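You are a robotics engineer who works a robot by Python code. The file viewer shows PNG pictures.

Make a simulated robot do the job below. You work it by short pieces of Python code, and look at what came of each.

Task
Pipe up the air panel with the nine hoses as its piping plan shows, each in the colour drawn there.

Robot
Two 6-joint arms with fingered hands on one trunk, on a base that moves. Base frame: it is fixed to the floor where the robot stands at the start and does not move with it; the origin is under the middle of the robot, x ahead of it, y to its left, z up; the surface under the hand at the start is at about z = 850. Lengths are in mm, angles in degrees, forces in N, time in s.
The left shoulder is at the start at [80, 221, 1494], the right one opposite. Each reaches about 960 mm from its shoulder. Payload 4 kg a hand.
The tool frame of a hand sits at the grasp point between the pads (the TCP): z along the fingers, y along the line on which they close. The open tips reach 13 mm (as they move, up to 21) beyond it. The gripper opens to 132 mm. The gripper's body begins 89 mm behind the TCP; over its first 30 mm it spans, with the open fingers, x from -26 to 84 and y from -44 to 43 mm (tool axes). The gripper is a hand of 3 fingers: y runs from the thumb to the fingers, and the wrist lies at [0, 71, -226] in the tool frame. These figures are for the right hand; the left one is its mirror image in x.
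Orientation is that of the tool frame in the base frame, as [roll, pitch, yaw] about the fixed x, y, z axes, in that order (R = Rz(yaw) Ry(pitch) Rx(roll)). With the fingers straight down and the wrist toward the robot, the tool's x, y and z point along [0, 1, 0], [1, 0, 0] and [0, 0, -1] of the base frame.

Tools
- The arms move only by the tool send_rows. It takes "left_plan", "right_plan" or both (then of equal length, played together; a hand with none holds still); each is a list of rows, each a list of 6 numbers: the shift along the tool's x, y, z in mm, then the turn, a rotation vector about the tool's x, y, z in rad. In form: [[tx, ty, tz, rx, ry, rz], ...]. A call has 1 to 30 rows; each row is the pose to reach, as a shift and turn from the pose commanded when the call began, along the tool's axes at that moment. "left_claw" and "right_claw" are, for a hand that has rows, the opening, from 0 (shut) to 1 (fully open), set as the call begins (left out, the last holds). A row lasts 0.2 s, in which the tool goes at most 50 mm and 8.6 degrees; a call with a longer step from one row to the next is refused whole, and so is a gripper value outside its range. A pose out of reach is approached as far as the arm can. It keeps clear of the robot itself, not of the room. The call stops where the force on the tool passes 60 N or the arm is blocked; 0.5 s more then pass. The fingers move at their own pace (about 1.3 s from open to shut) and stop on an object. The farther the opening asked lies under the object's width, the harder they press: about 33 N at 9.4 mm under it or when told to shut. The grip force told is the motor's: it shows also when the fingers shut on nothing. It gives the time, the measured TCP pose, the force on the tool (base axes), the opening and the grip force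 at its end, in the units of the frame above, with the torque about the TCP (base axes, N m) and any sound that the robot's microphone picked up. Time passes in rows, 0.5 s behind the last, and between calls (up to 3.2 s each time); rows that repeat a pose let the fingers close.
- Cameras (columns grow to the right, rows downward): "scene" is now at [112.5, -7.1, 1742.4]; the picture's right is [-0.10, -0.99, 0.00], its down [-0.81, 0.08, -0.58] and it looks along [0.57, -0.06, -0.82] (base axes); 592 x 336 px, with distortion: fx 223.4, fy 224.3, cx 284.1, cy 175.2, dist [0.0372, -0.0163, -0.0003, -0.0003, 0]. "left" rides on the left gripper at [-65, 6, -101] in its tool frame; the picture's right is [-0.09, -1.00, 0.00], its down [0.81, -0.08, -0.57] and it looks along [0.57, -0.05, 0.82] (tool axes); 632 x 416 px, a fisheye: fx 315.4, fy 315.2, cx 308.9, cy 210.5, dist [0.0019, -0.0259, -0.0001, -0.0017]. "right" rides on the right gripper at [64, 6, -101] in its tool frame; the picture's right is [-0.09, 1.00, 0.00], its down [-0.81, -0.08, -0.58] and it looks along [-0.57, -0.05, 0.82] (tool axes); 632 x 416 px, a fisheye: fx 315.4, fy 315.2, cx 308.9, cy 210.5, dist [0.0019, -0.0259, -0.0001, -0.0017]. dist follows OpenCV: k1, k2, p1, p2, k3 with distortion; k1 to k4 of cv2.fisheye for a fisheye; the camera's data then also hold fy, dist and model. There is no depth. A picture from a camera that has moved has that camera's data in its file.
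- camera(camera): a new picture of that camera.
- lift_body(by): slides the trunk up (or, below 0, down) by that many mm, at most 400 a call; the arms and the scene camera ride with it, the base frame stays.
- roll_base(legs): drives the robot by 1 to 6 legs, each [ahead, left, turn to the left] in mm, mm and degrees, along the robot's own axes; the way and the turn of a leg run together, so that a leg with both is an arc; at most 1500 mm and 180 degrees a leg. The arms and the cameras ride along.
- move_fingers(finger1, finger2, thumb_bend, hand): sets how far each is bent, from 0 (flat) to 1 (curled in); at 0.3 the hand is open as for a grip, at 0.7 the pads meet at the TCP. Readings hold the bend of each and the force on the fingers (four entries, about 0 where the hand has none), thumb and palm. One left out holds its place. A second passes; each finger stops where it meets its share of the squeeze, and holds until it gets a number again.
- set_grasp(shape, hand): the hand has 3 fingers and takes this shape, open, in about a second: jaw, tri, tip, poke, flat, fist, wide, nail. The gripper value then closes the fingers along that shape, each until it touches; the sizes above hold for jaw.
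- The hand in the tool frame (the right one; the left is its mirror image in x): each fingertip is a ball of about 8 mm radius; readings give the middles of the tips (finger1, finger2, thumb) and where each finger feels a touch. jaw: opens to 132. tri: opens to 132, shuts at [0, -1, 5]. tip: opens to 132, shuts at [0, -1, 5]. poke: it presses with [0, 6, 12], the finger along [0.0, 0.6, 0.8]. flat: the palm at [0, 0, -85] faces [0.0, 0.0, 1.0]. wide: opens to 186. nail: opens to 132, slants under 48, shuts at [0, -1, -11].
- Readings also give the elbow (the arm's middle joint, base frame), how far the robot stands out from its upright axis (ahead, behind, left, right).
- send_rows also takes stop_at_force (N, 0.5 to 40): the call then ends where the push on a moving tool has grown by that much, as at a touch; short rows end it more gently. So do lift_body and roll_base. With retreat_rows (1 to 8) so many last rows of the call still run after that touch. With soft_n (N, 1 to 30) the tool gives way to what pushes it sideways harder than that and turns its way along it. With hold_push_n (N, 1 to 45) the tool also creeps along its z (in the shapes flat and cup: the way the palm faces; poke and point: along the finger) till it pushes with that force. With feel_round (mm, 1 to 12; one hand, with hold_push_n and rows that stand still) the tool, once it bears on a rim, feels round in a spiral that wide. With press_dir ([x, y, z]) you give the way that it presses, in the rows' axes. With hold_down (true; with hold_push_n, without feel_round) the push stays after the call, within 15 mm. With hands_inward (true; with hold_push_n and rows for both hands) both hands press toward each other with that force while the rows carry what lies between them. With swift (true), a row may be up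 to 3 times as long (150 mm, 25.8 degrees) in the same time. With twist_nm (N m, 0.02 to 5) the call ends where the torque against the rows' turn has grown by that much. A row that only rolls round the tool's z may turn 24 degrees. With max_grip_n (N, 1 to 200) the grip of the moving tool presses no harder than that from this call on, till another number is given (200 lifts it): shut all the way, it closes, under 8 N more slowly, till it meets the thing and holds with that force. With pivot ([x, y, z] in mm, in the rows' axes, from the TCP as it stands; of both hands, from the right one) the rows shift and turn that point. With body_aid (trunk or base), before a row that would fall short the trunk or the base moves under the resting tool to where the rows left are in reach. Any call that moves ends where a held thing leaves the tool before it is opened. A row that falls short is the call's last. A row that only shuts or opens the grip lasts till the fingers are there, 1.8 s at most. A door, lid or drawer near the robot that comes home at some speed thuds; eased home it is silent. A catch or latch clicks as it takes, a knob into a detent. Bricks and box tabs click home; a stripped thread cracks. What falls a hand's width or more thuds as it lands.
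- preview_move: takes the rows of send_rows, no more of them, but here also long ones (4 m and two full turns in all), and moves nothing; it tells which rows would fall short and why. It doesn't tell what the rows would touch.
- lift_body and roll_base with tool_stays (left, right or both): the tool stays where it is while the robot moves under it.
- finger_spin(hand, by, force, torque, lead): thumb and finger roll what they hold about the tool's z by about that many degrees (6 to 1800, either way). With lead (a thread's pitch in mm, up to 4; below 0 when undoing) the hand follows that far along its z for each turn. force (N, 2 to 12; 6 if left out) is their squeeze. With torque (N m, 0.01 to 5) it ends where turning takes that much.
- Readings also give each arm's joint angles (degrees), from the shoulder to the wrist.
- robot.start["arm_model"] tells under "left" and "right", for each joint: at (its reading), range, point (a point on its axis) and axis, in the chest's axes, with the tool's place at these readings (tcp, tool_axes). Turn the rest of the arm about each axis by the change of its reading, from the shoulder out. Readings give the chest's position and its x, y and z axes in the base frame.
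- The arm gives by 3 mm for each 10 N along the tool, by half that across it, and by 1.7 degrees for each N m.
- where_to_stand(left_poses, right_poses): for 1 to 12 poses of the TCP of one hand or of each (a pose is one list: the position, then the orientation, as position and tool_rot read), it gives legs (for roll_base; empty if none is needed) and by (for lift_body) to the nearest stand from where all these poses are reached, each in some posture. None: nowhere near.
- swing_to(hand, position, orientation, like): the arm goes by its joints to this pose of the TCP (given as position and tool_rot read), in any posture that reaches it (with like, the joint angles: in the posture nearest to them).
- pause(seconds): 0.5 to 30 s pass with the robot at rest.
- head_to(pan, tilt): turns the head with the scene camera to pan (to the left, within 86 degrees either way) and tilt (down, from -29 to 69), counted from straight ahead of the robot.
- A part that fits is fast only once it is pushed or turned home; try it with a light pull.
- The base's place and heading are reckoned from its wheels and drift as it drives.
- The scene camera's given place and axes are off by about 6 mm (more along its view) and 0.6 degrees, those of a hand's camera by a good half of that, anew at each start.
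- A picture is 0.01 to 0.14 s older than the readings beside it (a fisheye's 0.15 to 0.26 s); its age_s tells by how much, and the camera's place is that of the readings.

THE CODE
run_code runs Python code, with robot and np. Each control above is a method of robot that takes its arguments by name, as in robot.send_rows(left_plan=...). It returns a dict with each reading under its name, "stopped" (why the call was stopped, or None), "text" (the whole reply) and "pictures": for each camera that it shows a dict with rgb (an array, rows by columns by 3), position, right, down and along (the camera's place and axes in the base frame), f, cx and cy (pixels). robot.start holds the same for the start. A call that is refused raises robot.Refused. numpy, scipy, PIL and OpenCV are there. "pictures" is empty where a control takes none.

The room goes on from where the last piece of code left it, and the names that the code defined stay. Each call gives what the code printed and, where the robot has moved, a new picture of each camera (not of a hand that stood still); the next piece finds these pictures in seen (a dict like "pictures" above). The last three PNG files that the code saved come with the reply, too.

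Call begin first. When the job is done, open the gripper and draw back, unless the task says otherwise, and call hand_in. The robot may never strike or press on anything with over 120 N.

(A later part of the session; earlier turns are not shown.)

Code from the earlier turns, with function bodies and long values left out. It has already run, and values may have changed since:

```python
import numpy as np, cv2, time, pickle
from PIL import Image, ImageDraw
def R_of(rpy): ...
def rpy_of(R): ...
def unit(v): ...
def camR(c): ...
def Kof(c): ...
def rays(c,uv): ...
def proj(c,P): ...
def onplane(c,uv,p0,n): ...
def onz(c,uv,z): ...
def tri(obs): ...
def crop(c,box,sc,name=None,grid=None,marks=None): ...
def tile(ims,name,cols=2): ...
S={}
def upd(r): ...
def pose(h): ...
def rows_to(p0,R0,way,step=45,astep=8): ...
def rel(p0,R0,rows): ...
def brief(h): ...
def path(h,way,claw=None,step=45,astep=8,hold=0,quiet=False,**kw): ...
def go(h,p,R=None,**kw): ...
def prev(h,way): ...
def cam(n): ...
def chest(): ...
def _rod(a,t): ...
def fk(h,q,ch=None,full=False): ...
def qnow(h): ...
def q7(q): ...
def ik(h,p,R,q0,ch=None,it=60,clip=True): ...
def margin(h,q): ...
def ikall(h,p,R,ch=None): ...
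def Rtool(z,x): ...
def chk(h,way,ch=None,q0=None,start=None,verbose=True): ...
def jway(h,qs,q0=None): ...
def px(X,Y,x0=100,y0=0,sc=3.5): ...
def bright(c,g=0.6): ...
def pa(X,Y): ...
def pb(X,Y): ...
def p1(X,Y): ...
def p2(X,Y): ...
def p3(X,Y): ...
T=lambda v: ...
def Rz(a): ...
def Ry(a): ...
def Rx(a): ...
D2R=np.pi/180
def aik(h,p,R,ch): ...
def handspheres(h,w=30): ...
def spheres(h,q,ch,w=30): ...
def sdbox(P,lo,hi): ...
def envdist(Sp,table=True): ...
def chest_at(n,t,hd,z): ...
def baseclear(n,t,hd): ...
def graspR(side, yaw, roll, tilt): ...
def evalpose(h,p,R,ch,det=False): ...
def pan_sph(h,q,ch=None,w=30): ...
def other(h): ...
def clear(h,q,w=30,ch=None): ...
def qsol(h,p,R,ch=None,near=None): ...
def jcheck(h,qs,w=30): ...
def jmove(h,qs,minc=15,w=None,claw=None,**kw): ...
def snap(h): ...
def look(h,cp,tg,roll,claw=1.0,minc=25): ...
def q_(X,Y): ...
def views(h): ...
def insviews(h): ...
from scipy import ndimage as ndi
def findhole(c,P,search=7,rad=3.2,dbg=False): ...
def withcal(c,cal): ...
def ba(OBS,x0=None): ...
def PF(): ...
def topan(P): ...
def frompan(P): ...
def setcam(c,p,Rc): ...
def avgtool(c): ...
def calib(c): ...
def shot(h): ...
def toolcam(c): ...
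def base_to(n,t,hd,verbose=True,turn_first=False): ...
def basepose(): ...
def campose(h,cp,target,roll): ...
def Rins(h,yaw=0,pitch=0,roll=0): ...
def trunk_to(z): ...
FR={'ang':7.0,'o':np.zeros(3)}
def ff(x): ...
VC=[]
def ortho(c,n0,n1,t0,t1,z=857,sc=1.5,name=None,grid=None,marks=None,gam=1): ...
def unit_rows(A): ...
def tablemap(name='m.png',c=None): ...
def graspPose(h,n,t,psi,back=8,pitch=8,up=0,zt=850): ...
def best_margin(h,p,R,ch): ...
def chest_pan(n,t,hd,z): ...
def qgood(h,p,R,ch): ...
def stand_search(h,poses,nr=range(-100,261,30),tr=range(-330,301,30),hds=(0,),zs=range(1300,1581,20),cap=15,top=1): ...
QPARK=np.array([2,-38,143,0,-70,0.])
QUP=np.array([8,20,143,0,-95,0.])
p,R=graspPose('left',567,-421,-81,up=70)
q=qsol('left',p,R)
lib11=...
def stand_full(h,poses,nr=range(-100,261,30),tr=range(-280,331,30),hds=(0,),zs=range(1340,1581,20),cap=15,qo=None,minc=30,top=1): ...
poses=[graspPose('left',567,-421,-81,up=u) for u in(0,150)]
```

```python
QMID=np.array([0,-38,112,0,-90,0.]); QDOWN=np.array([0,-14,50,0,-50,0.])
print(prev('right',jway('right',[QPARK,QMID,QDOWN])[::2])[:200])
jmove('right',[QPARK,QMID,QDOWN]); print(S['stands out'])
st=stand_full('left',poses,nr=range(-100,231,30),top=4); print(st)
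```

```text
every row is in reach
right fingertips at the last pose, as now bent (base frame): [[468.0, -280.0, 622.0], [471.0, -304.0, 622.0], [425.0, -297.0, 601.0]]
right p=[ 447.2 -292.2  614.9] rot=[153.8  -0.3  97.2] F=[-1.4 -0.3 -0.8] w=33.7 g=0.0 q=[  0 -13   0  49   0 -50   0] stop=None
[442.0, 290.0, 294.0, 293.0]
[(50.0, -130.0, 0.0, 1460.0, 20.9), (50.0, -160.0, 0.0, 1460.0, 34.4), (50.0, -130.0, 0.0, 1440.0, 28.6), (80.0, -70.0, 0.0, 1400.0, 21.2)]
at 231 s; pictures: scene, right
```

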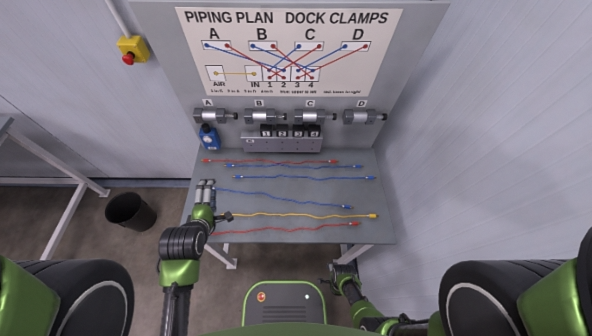

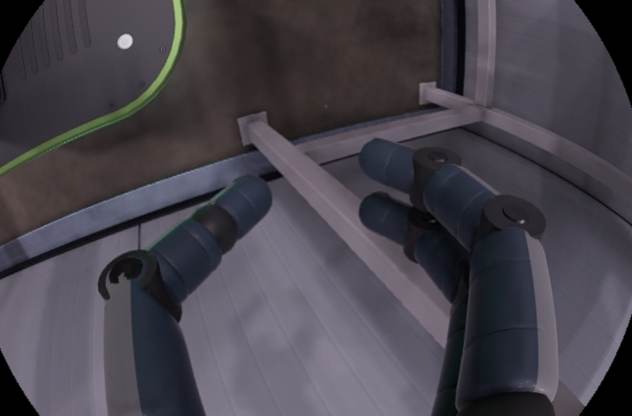

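```python
base_to(50,-160,0); trunk_to(1460)
p,R=graspPose('left',567,-421,-81,up=60); q=qsol('left',p,R); print(q,jcheck('left',[q]))
jmove('left',[q],claw=0.3,hold=2)
go('left',p,R,hold=3)
c=shot('left'); ortho(c,500,660,-500,-340,sc=5,name='a.png',grid=20)
```

```text
base None [  43.77 -161.8     0.59]
[ -51.21   34.57   57.13  -33.19  -66.61 -111.02] (np.float64(47.35182618441843), 'table', 16)
left p=[ 615.4 -337.1  920.6] rot=[-179.8   -8.2  -74.4] F=[-0.5 -0.6  0.2] w=40.4 g=0.0 q=[ -51   34    0   58  -33  -67 -111] stop=None
left p=[ 610.3 -340.   925.2] rot=[-179.8   -7.7  -74.4] F=[-0.2 -0.6 -0.7] w=40.4 g=0.0 q=[ -52   34    0   59  -33  -68 -111] stop=None
at 242 s; pictures: scene, right, left, a.png
```

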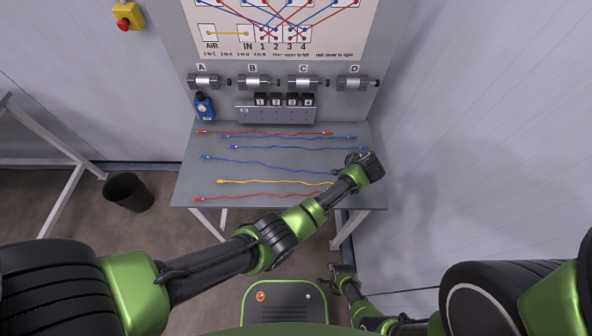

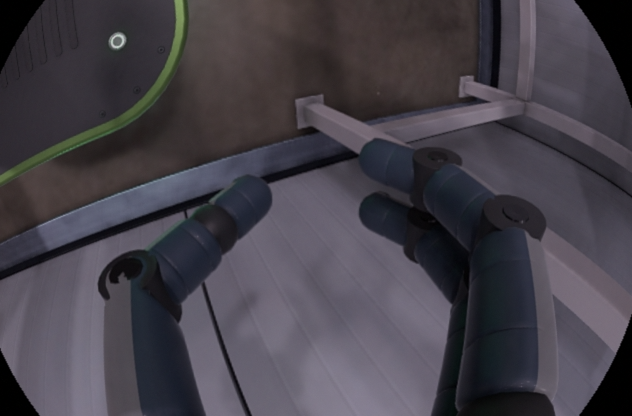

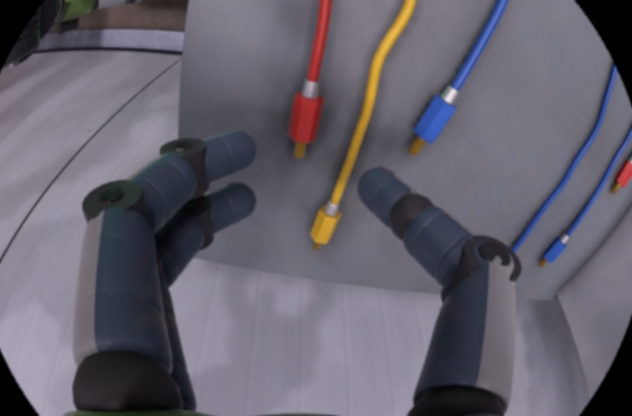

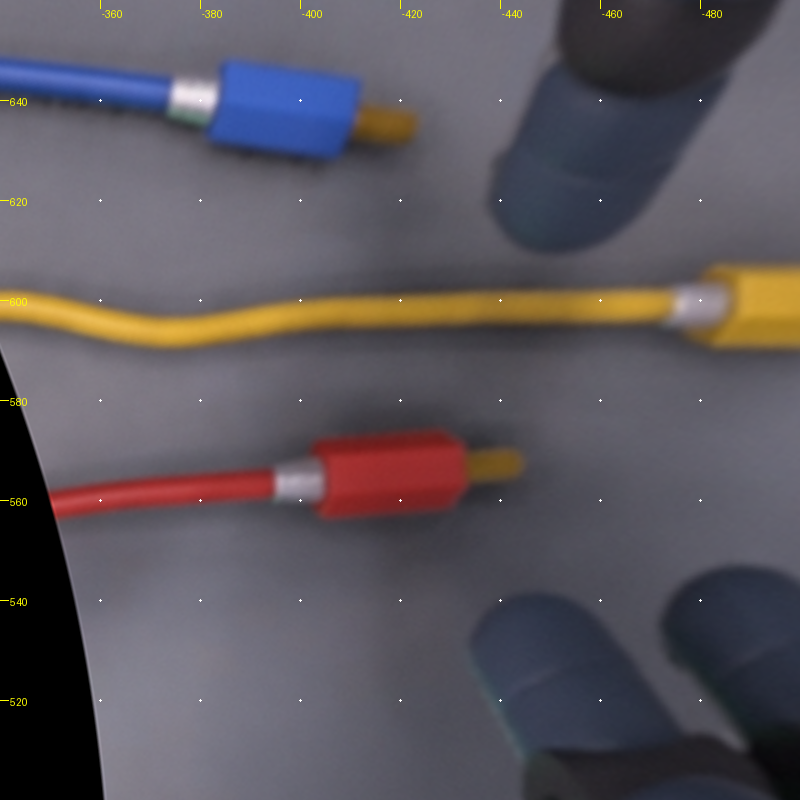

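```python
lib12 = r'''
PL=dict(L=26.,AF=14.,N=13.5,rn=3.0,F=9.,rf=3.6,rh=3.0)
def chroma(rgb):
    x=rgb.astype(np.float32); s_=x.sum(2)+25
    return np.dstack([(x[...,0]-x[...,1])/s_,(x[...,1]-x[...,2])/s_])
def feats(rgb,col):
    x=rgb.astype(np.float32); R,G,B=x[...,0],x[...,1],x[...,2]; s_=R+G+B+25
    ramp=lambda v,a,b: np.clip((v-a)/(b-a),0,1)
    brass=ramp(np.minimum(G-B,R-B)/s_,0.0,0.20)
    if col=='red': body=ramp((R-G)/s_,0.04,0.34)*(1-ramp((G-B)/s_,0.04,0.14))
    elif col=='blue': body=ramp((B-R)/s_,0.12,0.32)
    else: body=brass*0
    return np.dstack([body,brass]).astype(np.float32)
def plugparts(c0,Rp,pl=None):
    pl=pl or PL; L=pl['L']/2
    def cyl(x0,x1,r,n=16,ph=0):
        a=np.arange(n)*2*np.pi/n+ph; ring=np.c_[0*a,r*np.cos(a),r*np.sin(a)]
        return np.vstack([ring+[x0,0,0],ring+[x1,0,0]])@Rp.T+c0
    return [('hose',cyl(-L-pl['F']-3,-L-pl['F'],pl['rh'])),('fer',cyl(-L-pl['F'],-L,pl['rf'])),('body',cyl(-L,L,pl['AF']/np.sqrt(3),6)),('nip',cyl(L,L+pl['N'],pl['rn']))]
def render(c,c0,Rp,col,box,ss=4,pl=None):
    x0,y0,x1,y1=box; im=np.zeros(((y1-y0)*ss,(x1-x0)*ss,3),np.uint8)
    parts=plugparts(c0,Rp,pl); xc=(c['position']-c0)@Rp[:,0]; L=(pl or PL)['L']/2
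    order=[3,2,1,0] if xc<-L else ([0,1,2,3] if xc>L else [0,1,3,2])
    bc=(0,255,0) if col=='yellow' else (255,0,0)
    for i in order:
        nm,P=parts[i]; uv=((proj(c,P)-[x0,y0]+.5)*ss-.5)
        hull=cv2.convexHull(np.round(uv*16).astype(np.int32))
        cv2.fillConvexPoly(im,hull,{'hose':bc,'body':bc,'fer':(0,0,255),'nip':(0,255,0)}[nm],cv2.LINE_8,4)
    im=cv2.resize(im.astype(np.float32)/255,(x1-x0,y1-y0),interpolation=cv2.INTER_AREA)
    return im
def fitplug(c,posef,x0,steps,col,prior=None,sigs=(4,2,1.0),pl_f=None):
    """posef(x)->(centre,Rp) in c's frame"""
    F=feats(c['rgb'],col); x=np.array(x0,float); steps=np.array(steps,float)
    for sg in sigs:
        c0,Rp=posef(x); uv=np.vstack([proj(c,P) for _,P in plugparts(c0,Rp)]); m=int(6+3*sg)
        box=[max(0,int(uv[:,0].min())-m),max(0,int(uv[:,1].min())-m),min(632,int(uv[:,0].max())+m),min(416,int(uv[:,1].max())+m)]
        Fb=F[box[1]:box[3],box[0]:box[2]]
        r0=render(c,c0,Rp,col,box); msk=ndi.distance_transform_edt(r0.sum(2)<.3)<(2+2.2*sg)
        # do not care behind the ferrule
        vv,uu=np.mgrid[box[1]:box[3],box[0]:box[2]]
        e=proj(c,[c0-Rp[:,0]*(PL['L']/2+PL['F']+1.0),c0]); d=unit(e[1]-e[0]); msk&=((uu-e[0,0])*d[0]+(vv-e[0,1])*d[1])>0
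        sb=max(sg**2-1.0,0.01)**.5; Fs=cv2.GaussianBlur(Fb,(0,0),sb)
        def f(x):
            c0,Rp=posef(x); r=cv2.GaussianBlur(render(c,c0,Rp,col,box,pl=pl_f(x) if pl_f else None)[...,:2].copy(),(0,0),sg)
            out=((r-Fs)*[1,1.3])[msk].ravel()/sg**.5
            return np.r_[out,prior(x)] if prior else out
        for it in range(7):
            r=f(x); J=np.array([(f(x+steps[i]*np.eye(len(x))[i])-f(x-steps[i]*np.eye(len(x))[i]))/2 for i in range(len(x))]).T
            npx=2*msk.sum(); w=np.ones(len(r)); w[:npx]=1/(1+(r[:npx]*sg**.5/0.35)**2)
            dx=-np.linalg.solve(J.T@(J*w[:,None])+1e-4*np.eye(len(x)),J.T@(r*w)); dx=np.clip(dx,-8,8); x=x+dx*steps
            if np.abs(dx).max()<0.05: break
    r=f(x)[:npx]
    return x,float(np.sqrt((r**2).mean())),box
def showfit(c,c0,Rp,box=None,sc=5,marks=None,pad=14):
    uv=np.vstack([proj(c,P) for _,P in plugparts(c0,Rp)])
    if marks is not None: uv=np.vstack([uv,np.reshape(marks,(-1,2))])
    box=box or [int(uv[:,0].min())-pad-12,int(uv[:,1].min())-pad,int(uv[:,0].max())+pad+12,int(uv[:,1].max())+pad]
    d=dict(c); d['rgb']=(255*(c['rgb']/255.)**0.8).astype(np.uint8)
    I=crop(d,box,sc,marks=marks); D=ImageDraw.Draw(I)
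    for nm,P in plugparts(c0,Rp)[1:]:
        u=((proj(c,P)-box[:2]+.5)*sc).astype(np.float32); hull=cv2.convexHull(u).reshape(-1,2)
        D.polygon([tuple(map(float,p)) for p in hull],outline=(0,255,255))
    return I
def tablepose(x): return frompan([x[0],x[1],857+FR.get('dz',0)]),PF()@Rz(x[2]*D2R)
def findplug(c,n,t,psi,col,sigs=(6,3,1.5,1.0)):
    x,e,box=fitplug(c,tablepose,[n,t,psi],[.3,.3,1],col,sigs=sigs); return x,e
'''
open('lib12.py','w').write(lib12); exec(lib12)
t0=time.time(); ims=[]
for col,g in(('red',(567,-421,-81)),('blue',(640,-396,-100)),('yellow',(600,-497,-90))):
    x,e=findplug(c,*g,col); print(col,x,e)
    pf=lambda x: dict(PL,L=x[3],AF=x[4],N=x[5],rn=x[6],F=x[7])
    x2,e2,_=fitplug(c,tablepose,np.r_[x,26,14,13.5,3,9],[.3,.3,1,.4,.3,.4,.15,.4],col,sigs=(1.0,),pl_f=pf); print(x2,e2)
    ims.append(showfit(c,*tablepose(x)))
print(time.time()-t0); tile(ims,'a.png',3)
```

```text
red [ 565.11 -416.35  -85.44] 0.0822142425004975
[ 565.14 -416.63  -85.42   25.36   13.79   13.04    2.51   10.19] 0.04451606788060132
blue [ 637.83 -395.83  -98.  ] 0.10763290369966025
[ 637.78 -396.07  -98.1    25.1    13.76   13.32    2.53   10.9 ] 0.06839911916292292
yellow [ 598.62 -495.14  -89.87] 0.13329041855123494
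[ 598.63 -495.64  -90.01   24.87   13.69   12.24    1.94   11.12] 0.06406954144446303
1.371079444885254
at 242 s; pictures: a.png
```

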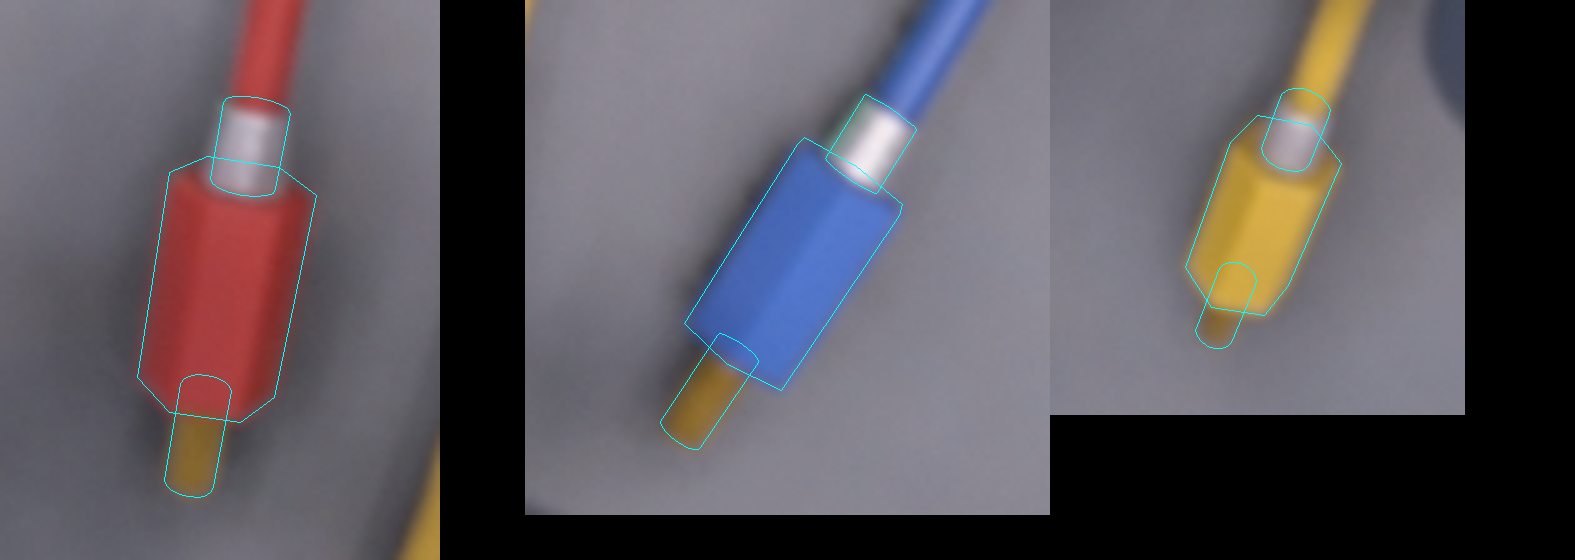

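```python
PL.update(L=25.4,AF=13.8,N=13.1,rn=2.55,F=10.2)
lib13 = r'''
def pathfrom(h,start,way,claw=None,step=45,astep=8,hold=0,quiet=False,**kw):
    p0,R0=start
    rows=rows_to(p0,R0,way,step,astep); rows+=[rows[-1]]*hold
    while rows:
        chunk,rows=rows[:30],rows[30:]
        a={h+'_plan':rel(p0,R0,chunk)}
        if claw is not None: a[h+'_claw']=claw
        r=upd(robot.send_rows(**a,**kw))
        if r['stopped']: break
        p0,R0=chunk[-1]
    if not quiet: print(pbrief(h),sound(r))
    return r
def sound(r):
    return [l for l in r['text'].split('\n') if any(w in l.lower() for w in('sound','click','thud','heard','felt','sank','slid'))] or ''
def pbrief(h):
    p,R=pose(h); F=np.array(S[h+'_ft_force'])@PF()
    return f"{h} pan={topan(p)} F={F} w={S[h+'_grip_width']} g={S[h+'_grasp_force']} stop={S.get('stopped')}"
def shift(h,d,**kw):
    """move by d in panel axes"""
    p,R=pose(h); return pathfrom(h,(p,R),[(p+PF()@np.array(d,float),R)],**kw)
'''
open('lib13.py','w').write(lib13); exec(lib13)
x,e=findplug(c,565,-416,-85,'red'); print(x,e)
p,R=graspPose('left',*x,back=8,up=15)
pathfrom('left',(c['tp'],c['tR']),[(p,R)],claw=0.2,step=20,hold=3)
c=shot('left'); x,e=findplug(c,*x,'red'); print(x,e,topan(c['tp']))
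p,R=graspPose('left',*x,back=8,up=8)
pathfrom('left',(c['tp'],c['tR']),[(p,R)],hold=1)
r=shift('left',[0,0,-12],step=1.5,stop_at_force=2.5); print(r['text'])
```

```text
[ 565.14 -416.62  -85.41] 0.04532297970221897
left pan=[ 565.73 -408.38  877.58] F=[ 0.22  0.18 -0.1 ] w=25.9 g=0.1 stop=None 
[ 566.18 -415.47  -85.44] 0.08342044792130444 [ 565.38 -407.66  877.71]
left pan=[ 565.09 -405.29  872.48] F=[ 0.49 -0.96  0.4 ] w=25.9 g=0.0 stop=None 
left pan=[ 565.51 -405.94  866.78] F=[-0.14  0.52  0.8 ] w=25.7 g=0.1 stop=stopped in row 7 (left hand): the force on the tool changed by as much as was asked; the commanded pose now lies on the row's line, as far along as the tool got 
time_s: 245.8
left_position: [609.1, -332.5, 866.8]
left_tool_rot: [179.7, -7.7, -78.7]
left_ft_force: [-0.2, 0.5, 0.8]
left_wrist_torque: [0.02, -0.01, -0.02]
left_grip_width: 25.7
left_grasp_force: 0.1
left_shape: jaw
left_bend: [0.62, 0.62, 0.62]
left_finger forces: [0.4, 0.0, 0.0, 0.0, 0.1, 0.1]
left_fingertips: [[-12.1, 21.2, 4.7], [11.6, 21.6, 5.3], [0.2, -21.8, 4.1]]
left_touch: [[-15.9, 19.7, 16.2], -, -]
left_joint angles: [-50.9, 33.8, 0.0, 49.3, -33.5, -57.2, -110.5]
left_elbow: [289.6, -88.2, 1170.1]
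right_position: [329.4, -337.2, 552.5]
right_tool_rot: [153.8, -0.2, 97.4]
right_ft_force: [0.2, -0.1, -0.1]
right_wrist_torque: [0.01, -0.01, -0.02]
right_grip_width: 33.7
right_grasp_force: 0.1
right_shape: jaw
right_bend: [0.6, 0.6, 0.6]
right_finger forces: [0.1, 0.0, 0.0, 0.0, 0.0, 0.0]
right_fingertips: [[12.6, 24.6, 4.9], [-12.1, 23.6, 5.0], [-0.5, -25.4, 4.5]]
right_joint angles: [-0.8, -13.0, 0.0, 48.7, 0.4, -49.4, 0.5]
right_elbow: [124.9, -367.2, 1083.4]
left joints allow a turn about the tool's z of: [40.0, -40.0]
trunk travel left (down, up): [-713.0, 127.0]
robot x, y, heading: [62.3, -151.0, 7.3]
stands out: [581.0, 290.0, 320.0, 295.0]
chest position: [66.4, -151.9, 1459.5]
chest axes: [[0.9916, 0.1296, -0.0015], [-0.1296, 0.9916, 0.0012], [0.0017, -0.001, 1.0]]
head pan, tilt: [0.0, 60.0]
stopped in row 7 (left hand): the force on the tool changed by as much as was asked; the commanded pose now lies on the row's line, as far along as the tool got
at 246 s; pictures: scene, left
```

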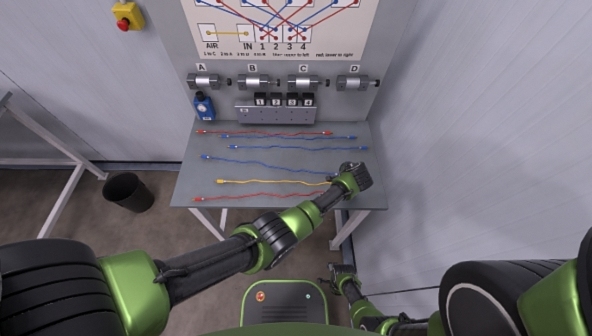

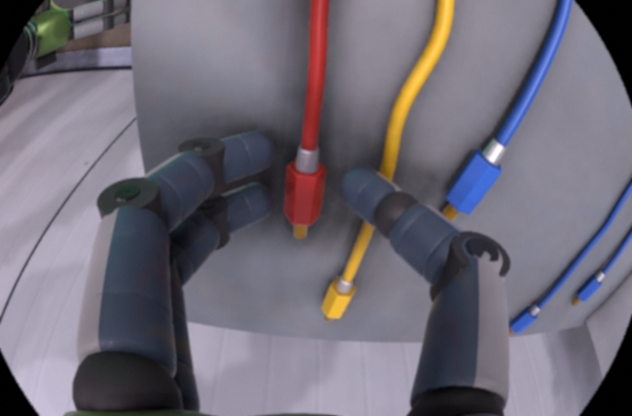

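```python
def fing(h): return f"tips={S[h+'_fingertips']} ff={S[h+'_finger forces']} touch={S.get(h+'_touch')}"
shift('left',[0,0,0.3],claw=0.0,hold=6); print(fing('left'))
c=shot('left'); a=crop(c,(230,100,390,270),4)
shift('left',[0,0,30],step=8,hold=2); print(fing('left'))
c=shot('left'); b=crop(c,(230,100,390,270),4); tile([a,b],'a.png')
```

```text
left pan=[ 565.86 -405.58  866.98] F=[-0.15  0.42  1.9 ] w=4.6 g=5.2 stop=None 
tips=[[-11.9, 10.0, 5.8], [12.3, 10.9, 5.0], [0.3, -12.3, 4.9]] ff=[2.2, 2.9, 0.1, 0.1, 6.1, 0.1] touch=[[-11.3, 4.4, 7.9], [11.1, 6.6, 8.3], [-0.2, -5.8, 7.8]]
left pan=[ 564.61 -405.03  881.28] F=[-0.31 -0.06  0.  ] w=0.0 g=32.1 stop=stopped in row 4 (left hand): the held thing left the tool; the commanded pose is now the measured one 
tips=[[-12.1, 3.6, 4.7], [12.4, 5.5, 5.0], [0.4, -5.2, 4.0]] ff=[0.0, 0.1, 0.1, 0.0, 0.1, 0.0] touch=[[-11.3, 4.4, 7.9], [11.1, 6.6, 8.3], [-0.2, -5.8, 7.8]]
at 249 s; pictures: scene, left, a.png
```

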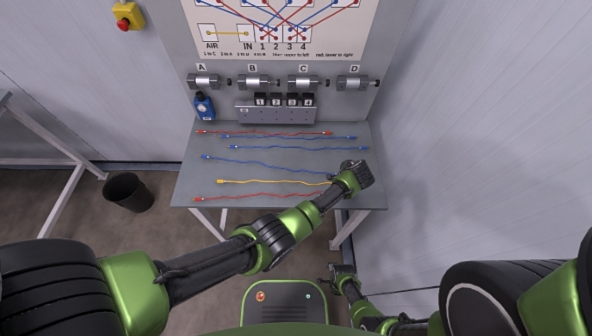

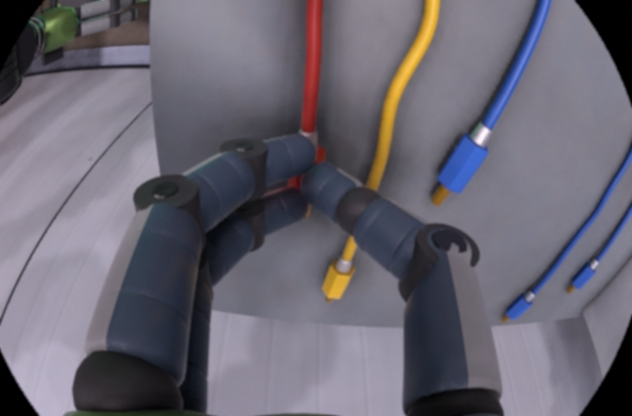

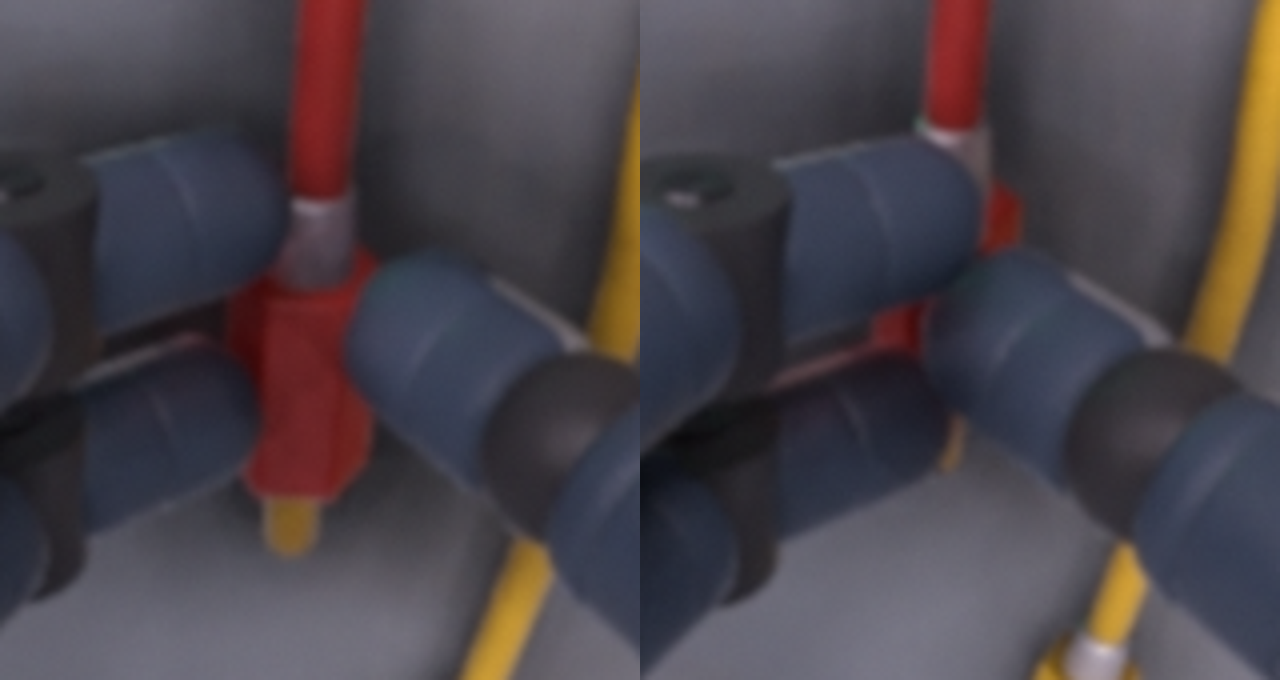

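```python
shift('left',[0,0,60],claw=0.2,hold=2)
upd(robot.set_grasp(shape='nail',hand='left'))
shift('left',[0,0,0],claw=0.2,hold=6); print(fing('left'))
def graspPose(h,n,t,psi,back=8,pitch=5,up=0,zt=850):
    R=Rins(h,psi,pitch); a=np.array([np.cos(psi*D2R),np.sin(psi*D2R),0])
    c=np.array([n,t,zt+10+12*abs(np.sin(pitch*D2R))+up])-back*a
    return frompan(c)-R@np.array([0,0,-11.]),R
c=shot('left'); x,e=findplug(c,*x,'red'); print(x,e)
p,R=graspPose('left',*x,up=22)
pathfrom('left',(c['tp'],c['tR']),[(p,R)],step=20,hold=3)
c=shot('left'); x,e=findplug(c,*x,'red'); print(x,e,topan(c['tp']))
p,R=graspPose('left',*x,up=8)
pathfrom('left',(c['tp'],c['tR']),[(p,R)],hold=1)
r=shift('left',[0,0,-14],step=1.5,stop_at_force=2.5); print(fing('left'))
```

```text
left pan=[ 564.34 -406.51  941.18] F=[ 0.27 -0.23  0.  ] w=26.2 g=0.1 stop=None 
left pan=[ 564.34 -406.51  941.18] F=[-0.03  0.61  0.2 ] w=26.5 g=0.2 stop=None 
tips=[[-12.3, 22.4, -10.4], [12.3, 20.5, -11.0], [0.3, -21.7, -12.2]] ff=[0.0, 0.0, 0.0, 0.0, 0.0, 0.0] touch=[[-11.3, 4.4, 7.9], [11.1, 6.6, 8.3], [-0.2, -5.8, 7.8]]
[ 564.69 -416.45  -83.26] 0.04678126641909914
left pan=[ 564.54 -408.24  871.78] F=[-0.18 -0.68 -0.1 ] w=26.5 g=0.0 stop=None 
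[ 565.48 -416.23  -83.15] 0.0812478509535077 [ 564.76 -408.95  871.87]
left pan=[ 563.89 -411.19  857.58] F=[-0.39  0.15 -0.2 ] w=26.5 g=0.1 stop=None 
left pan=[ 564.7  -410.28  848.48] F=[0.33 0.26 0.3 ] w=26.7 g=0.0 stop=stopped in row 9 (left hand): the force on the tool changed by as much as was asked; the commanded pose now lies on the row's line, as far along as the tool got 
tips=[[-11.6, 20.9, -9.5], [12.3, 20.5, -11.0], [0.3, -21.7, -12.2]] ff=[0.0, 0.0, 0.0, 0.0, 0.7, 0.0] touch=[None, None, [-5.8, -21.6, -1.0]]
at 259 s; pictures: scene, left
```

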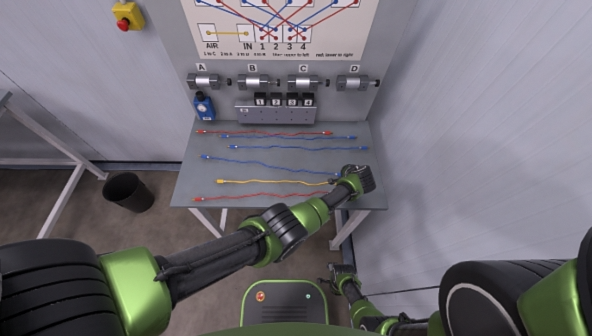

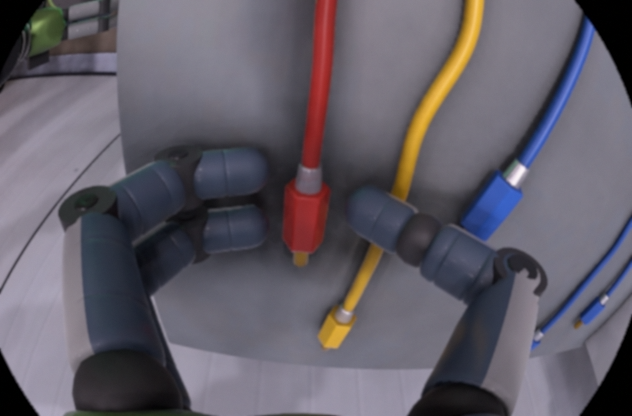

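```python
r=upd(robot.send_rows(left_plan=[[0]*6]*8,left_claw=0.0,max_grip_n=5,hold_push_n=3)); print(pbrief('left'),fing('left'))
c=shot('left'); a=crop(c,(230,120,390,290),4)
shift('left',[0,0,16],step=4,hold=2); print(fing('left'))
c=shot('left'); b=crop(c,(230,120,390,290),4); tile([a,b],'a.png')
```

```text
left pan=[ 564.59 -410.36  847.98] F=[-0.91  1.72  2.7 ] w=9.7 g=4.6 stop=None tips=[[-11.9, 12.2, -12.0], [11.9, 13.6, -11.1], [-0.7, -13.0, -11.8]] ff=[2.3, 3.7, 0.0, 0.1, 5.2, 0.0] touch=[[-9.1, 6.0, -10.0], [11.8, 8.3, -8.2], [-0.3, -6.7, -9.0]]
left pan=[ 563.72 -408.35  864.18] F=[-0.24  0.53 -0.5 ] w=8.5 g=4.9 stop=None 
tips=[[-11.9, 9.9, -11.3], [12.2, 13.3, -11.3], [0.2, -10.8, -13.0]] ff=[1.3, 2.1, 0.0, 0.0, 2.8, 0.1] touch=[[-9.5, 5.0, -6.8], [7.6, 6.8, -4.7], [0.7, -5.1, -9.2]]
at 263 s; pictures: scene, left, a.png
```

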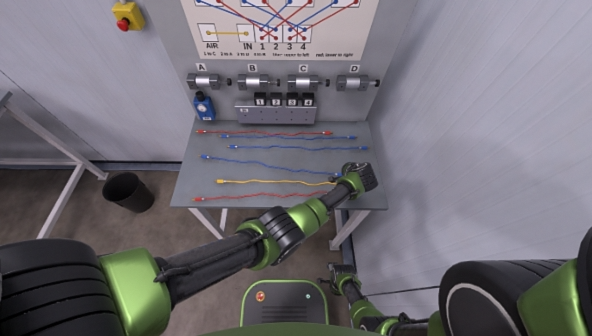

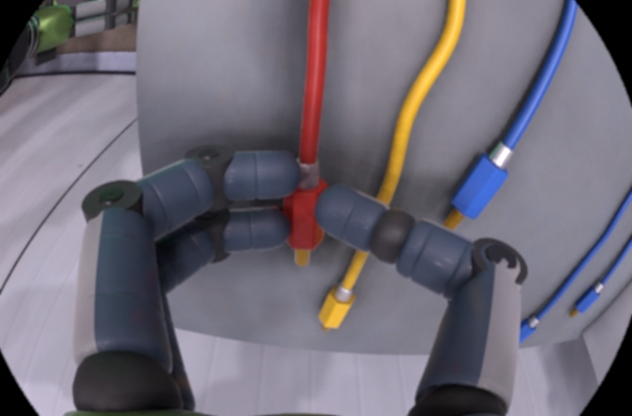

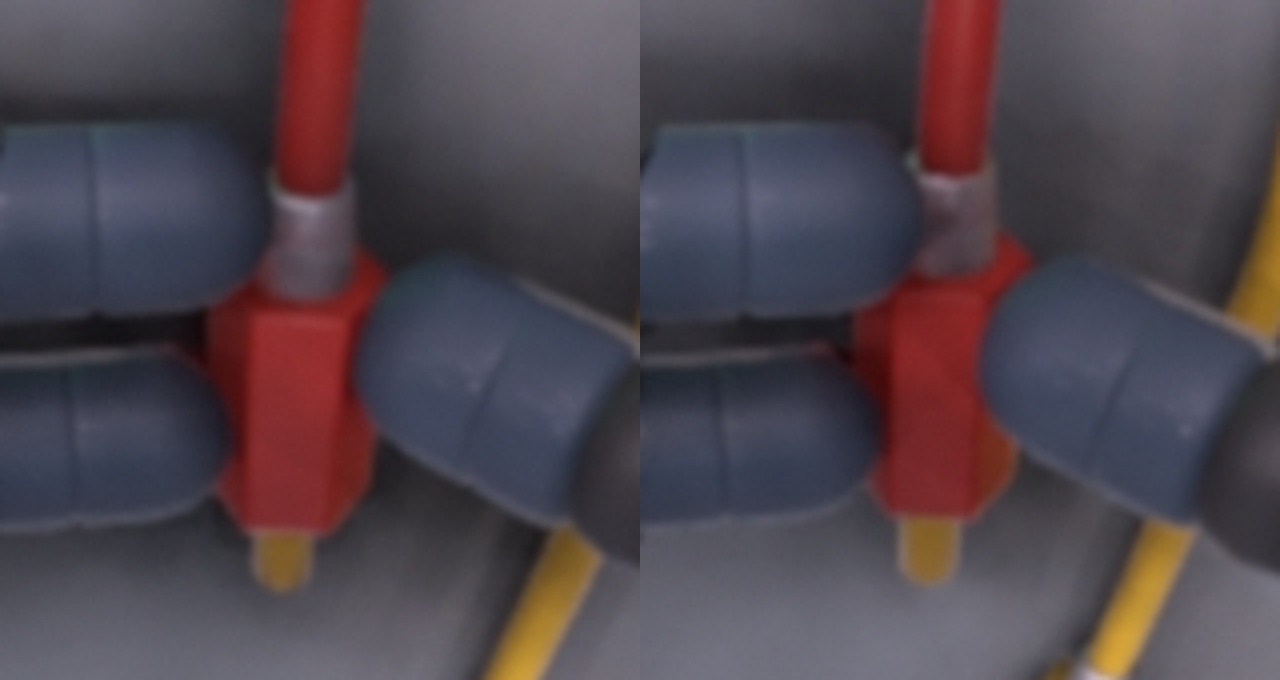

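```python
lib14 = r'''
def handpose_f(h):
    sg=1 if h=='left' else -1
    B=np.array([[sg,0,0],[0,-sg,0],[0,0,-1.]])   # plug axes (fwd,left,up) in tool axes
    def f(x): return B@np.array(x[:3]),B@Rz(x[3]*D2R)@Ry(-x[4]*D2R)@Rx(x[5]*D2R)
    return f
def fingermask(c,h,tips):
    tc=toolcam(c); m=np.zeros((416,632),np.uint8); a=np.random.RandomState(0).randn(150,3); a=unit_rows(a)
    for i,tp in enumerate(tips):
        tp=np.array(tp,float); s_=1 if i<2 else -1
        P=np.vstack([tp+8.8*a,tp+[0,s_*16,-2 if i<2 else -8]+9*a])
        cv2.fillConvexPoly(m,cv2.convexHull(np.round(proj(tc,P)).astype(np.int32)),1)
    return m>0
def fitplug(c,posef,x0,steps,col,prior=None,sigs=(4,2,1.0),pl_f=None,ign=None):
    F=feats(c['rgb'],col); x=np.array(x0,float); steps=np.array(steps,float)
    for sg in sigs:
        c0,Rp=posef(x); uv=np.vstack([proj(c,P) for _,P in plugparts(c0,Rp)]); m=int(6+3*sg)
        box=[max(0,int(uv[:,0].min())-m),max(0,int(uv[:,1].min())-m),min(632,int(uv[:,0].max())+m),min(416,int(uv[:,1].max())+m)]
        Fb=F[box[1]:box[3],box[0]:box[2]]
        r0=render(c,c0,Rp,col,box); msk=ndi.distance_transform_edt(r0.sum(2)<.3)<(2+2.2*sg)
        vv,uu=np.mgrid[box[1]:box[3],box[0]:box[2]]
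        e=proj(c,[c0-Rp[:,0]*(PL['L']/2+PL['F']+1.0),c0]); d=unit(e[1]-e[0]); msk&=((uu-e[0,0])*d[0]+(vv-e[0,1])*d[1])>0
        keep=np.ones(msk.shape+(1,),np.float32)
        if ign is not None: keep[ign[box[1]:box[3],box[0]:box[2]]]=0; msk&=keep[...,0]>0
        sb=max(sg**2-1.0,0.01)**.5
        def f(x):
            c0,Rp=posef(x); r=cv2.GaussianBlur(render(c,c0,Rp,col,box,pl=pl_f(x) if pl_f else None)[...,:2].copy(),(0,0),1.0)
            out=(cv2.GaussianBlur((r-Fb)*keep,(0,0),sb)*[1,1.3])[msk].ravel()/sg**.5
            return np.r_[out,prior(x)] if prior else out
        for it in range(7):
            r=f(x); J=np.array([(f(x+steps[i]*np.eye(len(x))[i])-f(x-steps[i]*np.eye(len(x))[i]))/2 for i in range(len(x))]).T
            npx=2*msk.sum(); w=np.ones(len(r)); w[:npx]=1/(1+(r[:npx]*sg**.5/0.35)**2)
            dx=-np.linalg.solve(J.T@(J*w[:,None])+1e-4*np.eye(len(x)),J.T@(r*w)); dx=np.clip(dx,-8,8); x=x+dx*steps
            if np.abs(dx).max()<0.05: break
    r=f(x)[:npx]
    return x,float(np.sqrt((r**2).mean())),box
def inhand(c,col,x0=None,sigs=(4,2,1.0)):
    h=c['h']; x0=np.array([8,0,6.5,0,-5,0.] if x0 is None else x0,float)
    pf=handpose_f(h); ign=fingermask(c,h,S[h+'_fingertips'])
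    pr=lambda x: np.array([(x[2]-6.5)/4,(x[4]+5)/15,(x[5]-x0[5])/30])*1.0
    x,e,box=fitplug(toolcam(c),pf,x0,[.3,.3,.5,1,1.5,4],col,prior=pr,sigs=sigs,ign=ign)
    return x,e
def tipof(h,x):
    c0,Rp=handpose_f(h)(x); return c0+Rp[:,0]*(PL['L']/2+PL['N']),Rp
'''
open('lib14.py','w').write(lib14); exec(lib14)
ims=[]
xh,e=inhand(c,'red'); print(xh,e,tipof('left',xh)[0]); ims.append(showfit(toolcam(c),*handpose_f('left')(xh)))
for g in(9,14,22):
    r=upd(robot.send_rows(left_plan=[[0]*6]*6,left_claw=0.0,max_grip_n=g)); print(pbrief('left'),fing('left'))
    c=shot('left'); xh,e=inhand(c,'red',xh); print(xh,e,tipof('left',xh)[0]); ims.append(showfit(toolcam(c),*handpose_f('left')(xh)))
    if r['stopped']: break
tile(ims,'a.png',4)
```

```text
[ 7.44 -0.28  5.34  1.91 -2.68 -4.69] 0.11110748470217967 [33.2  -0.58 -4.14]
left pan=[ 563.71 -408.45  864.38] F=[ 0.48 -0.16 -0.5 ] w=7.0 g=9.0 stop=None tips=[[-11.9, 9.9, -11.3], [12.2, 13.3, -11.3], [-0.1, -9.3, -12.5]] ff=[3.5, 4.0, 0.0, 0.0, 6.5, 0.0] touch=[[-7.7, 5.0, -5.3], [7.9, 8.1, -4.8], [0.5, -5.1, -9.3]]
[ 7.82 -0.63  5.03  1.04 -0.    1.02] 0.09785978519765019 [33.62  0.16 -5.03]
left pan=[ 563.71 -408.45  864.38] F=[ 0.54 -0.57  0.  ] w=6.7 g=13.9 stop=None tips=[[-11.9, 9.9, -11.3], [11.8, 13.6, -10.6], [0.1, -8.1, -14.3]] ff=[5.3, 6.1, 0.1, 0.0, 9.9, 0.0] touch=[[-8.8, 5.4, -5.7], [8.7, 6.9, -4.5], [0.3, -5.3, -10.7]]
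[ 7.78 -0.53  5.26  1.29 -0.06  9.18] 0.08943497417154904 [33.58 -0.05 -5.23]
left pan=[ 563.71 -408.45  864.38] F=[-0.26  0.33  0.2 ] w=6.6 g=21.8 stop=None tips=[[-11.9, 9.9, -11.3], [11.8, 13.6, -10.6], [-0.1, -8.8, -14.5]] ff=[8.7, 9.0, 0.0, 0.0, 16.3, 0.1] touch=[[-8.0, 5.0, -5.7], [8.8, 8.0, -6.8], [1.4, -5.4, -7.8]]
[ 8.12 -0.85  5.16  0.66  0.91 14.41] 0.10351291390600552 [33.91  0.56 -5.57]
at 267 s; pictures: scene, a.png
```

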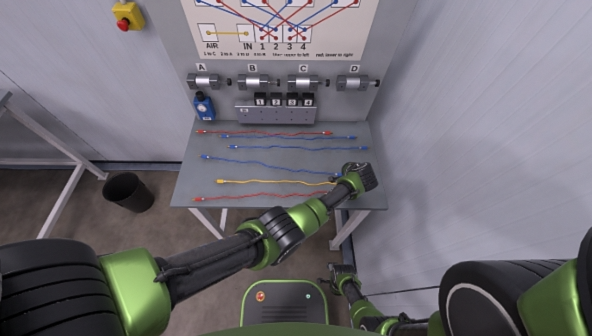

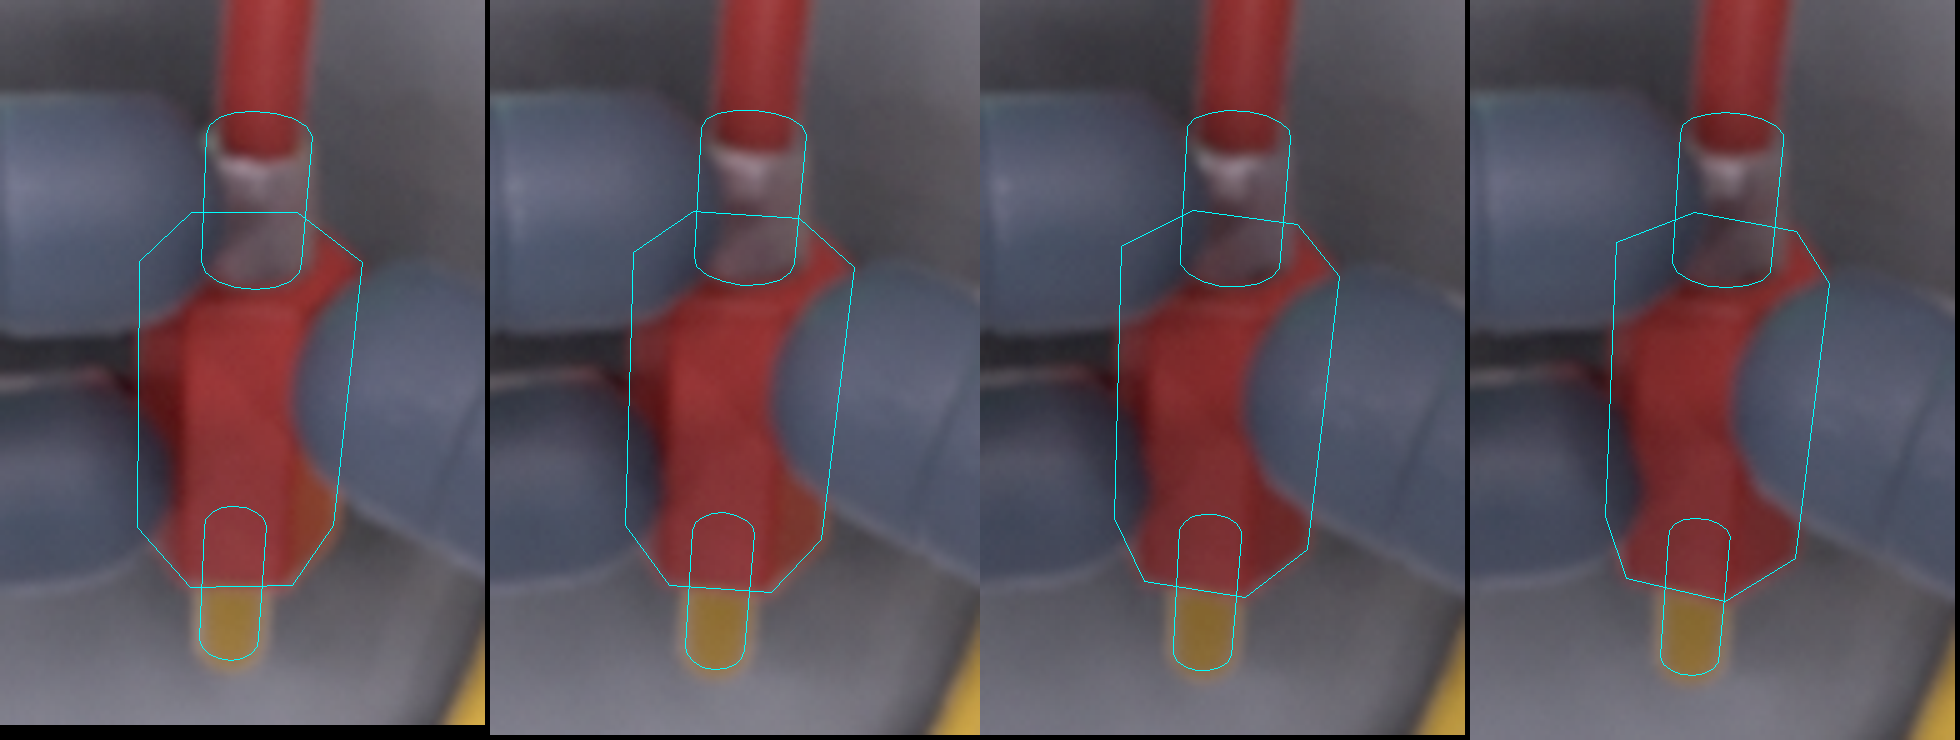

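```python
upd(robot.send_rows(left_plan=[[0]*6]*2,left_claw=0.0,max_grip_n=16))
p,R=pose('left')
way=[(p+PF()@[0,50,180],Rins('left',-80,0))]
q=qsol('left',*way[-1]); print(q)
pathfrom('left',(p,R),way,step=20,hold=2)
c=shot('left'); xh,e=inhand(c,'red',xh); print(xh,e)
cs=cam('scene'); crop(cs,(160,80,420,240),4,'a.png')
tile([crop(VC[10],(150,60,460,300),2.4,grid=20),crop(VC[18],(150,200,460,416),2.4,grid=20)],'b.png')
```

```text
[ -49.55   33.78   79.32  -33.57  -89.45 -128.05]
left pan=[ 563.4  -357.16 1046.08] F=[-0.02  0.71 -0.5 ] w=6.0 g=15.3 stop=None 
[ 9.96 -0.46  2.62  0.25  3.36 24.72] 0.15492811422786365
at 271 s; pictures: scene, left, a.png, b.png
```

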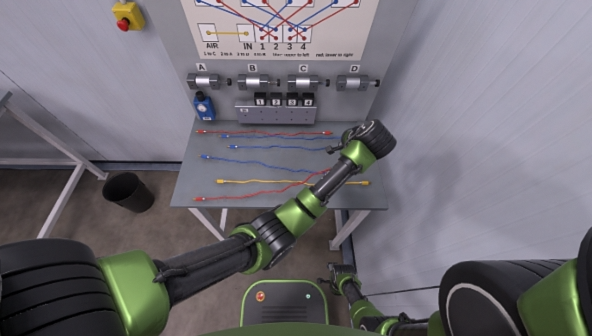

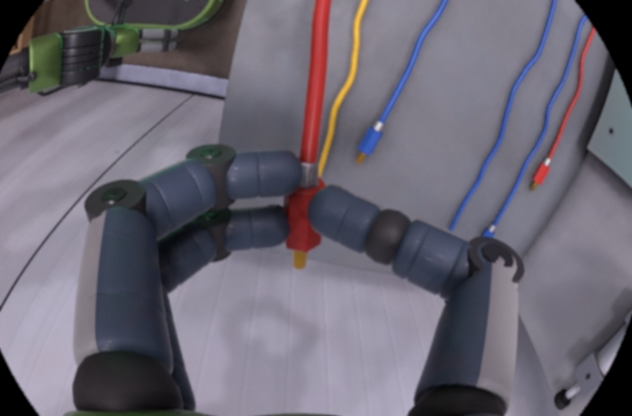

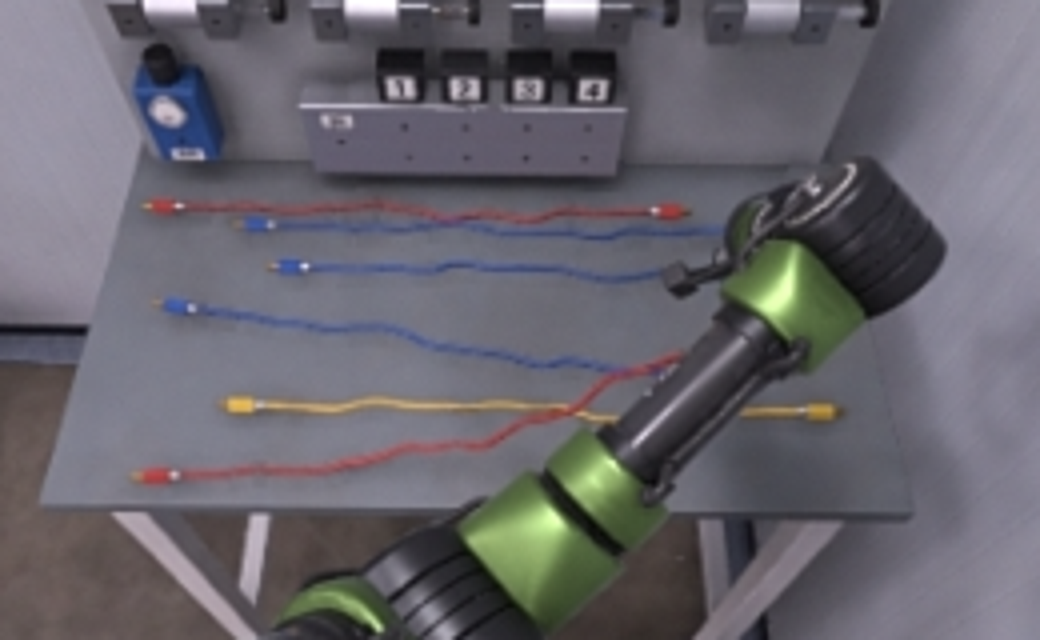

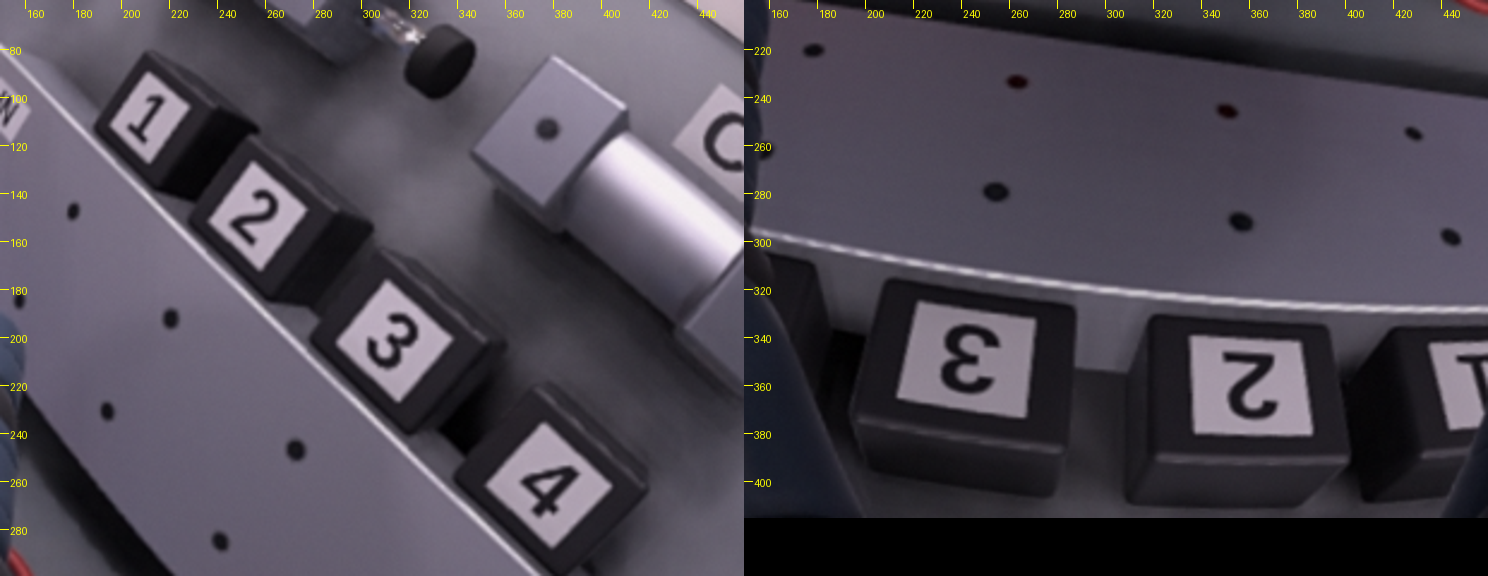

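```python
def va(X,Y): return px(X,Y,150,60,2.4)
def vb(X,Y): return px(X-744,Y,150,200,2.4)
for a,b in(((388,280),(1027,417)),((453,338),(897,398)),((401,402),(918,301)),((254,161),(1312,436)),((310,340),(1076,308))):
    P,e=tri([(VC[10],va(*a)),(VC[18],vb(*b))]); print(topan(P),e)
ims=[showfit(toolcam(c),*handpose_f('left')(xh))]
for i in range(2):
    upd(robot.pause(seconds=5)); c=shot('left'); xh,e=inhand(c,'red',xh); print(xh,e,pbrief('left'),fing('left')); ims.append(showfit(toolcam(c),*handpose_f('left')(xh)))
tile(ims,'a.png',3)
```

```text
[ 911.86 -168.74 1018.52] [0.4, 0.57]
[ 911.06 -198.94 1018.94] [0.06, 0.09]
[ 911.21 -199.27  990.93] [0.59, 0.75]
[ 911.67  -99.09 1019.1 ] [0.03, 0.04]
[ 915.43 -158.91  983.34] [0.55, 0.73]
[ 9.21 -0.54  3.52  0.32  2.92 25.39] 0.15582838618174333 left pan=[ 563.27 -357.45 1045.98] F=[-0.01  0.81  0.2 ] w=6.0 g=16.0 stop=None tips=[[-12.0, 10.0, -11.2], [11.8, 13.6, -10.6], [0.3, -8.9, -13.7]] ff=[7.3, 7.7, 0.0, 0.1, 13.4, 0.0] touch=[[-7.8, 5.5, -5.1], [7.8, 7.7, -5.0], [-0.5, -5.0, -9.4]]
[ 9.65 -0.51  2.95  0.35  3.4  25.29] 0.1554039337919625 left pan=[ 563.27 -357.45 1045.98] F=[ 0.6   0.84 -1.3 ] w=6.0 g=16.3 stop=None tips=[[-12.0, 10.0, -11.2], [11.8, 13.6, -10.6], [0.3, -8.9, -13.7]] ff=[7.2, 7.7, 0.0, 0.1, 13.3, 0.0] touch=[[-7.4, 5.7, -4.7], [9.2, 6.9, -5.6], [-0.9, -5.7, -8.9]]
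at 281 s; pictures: scene, a.png
```

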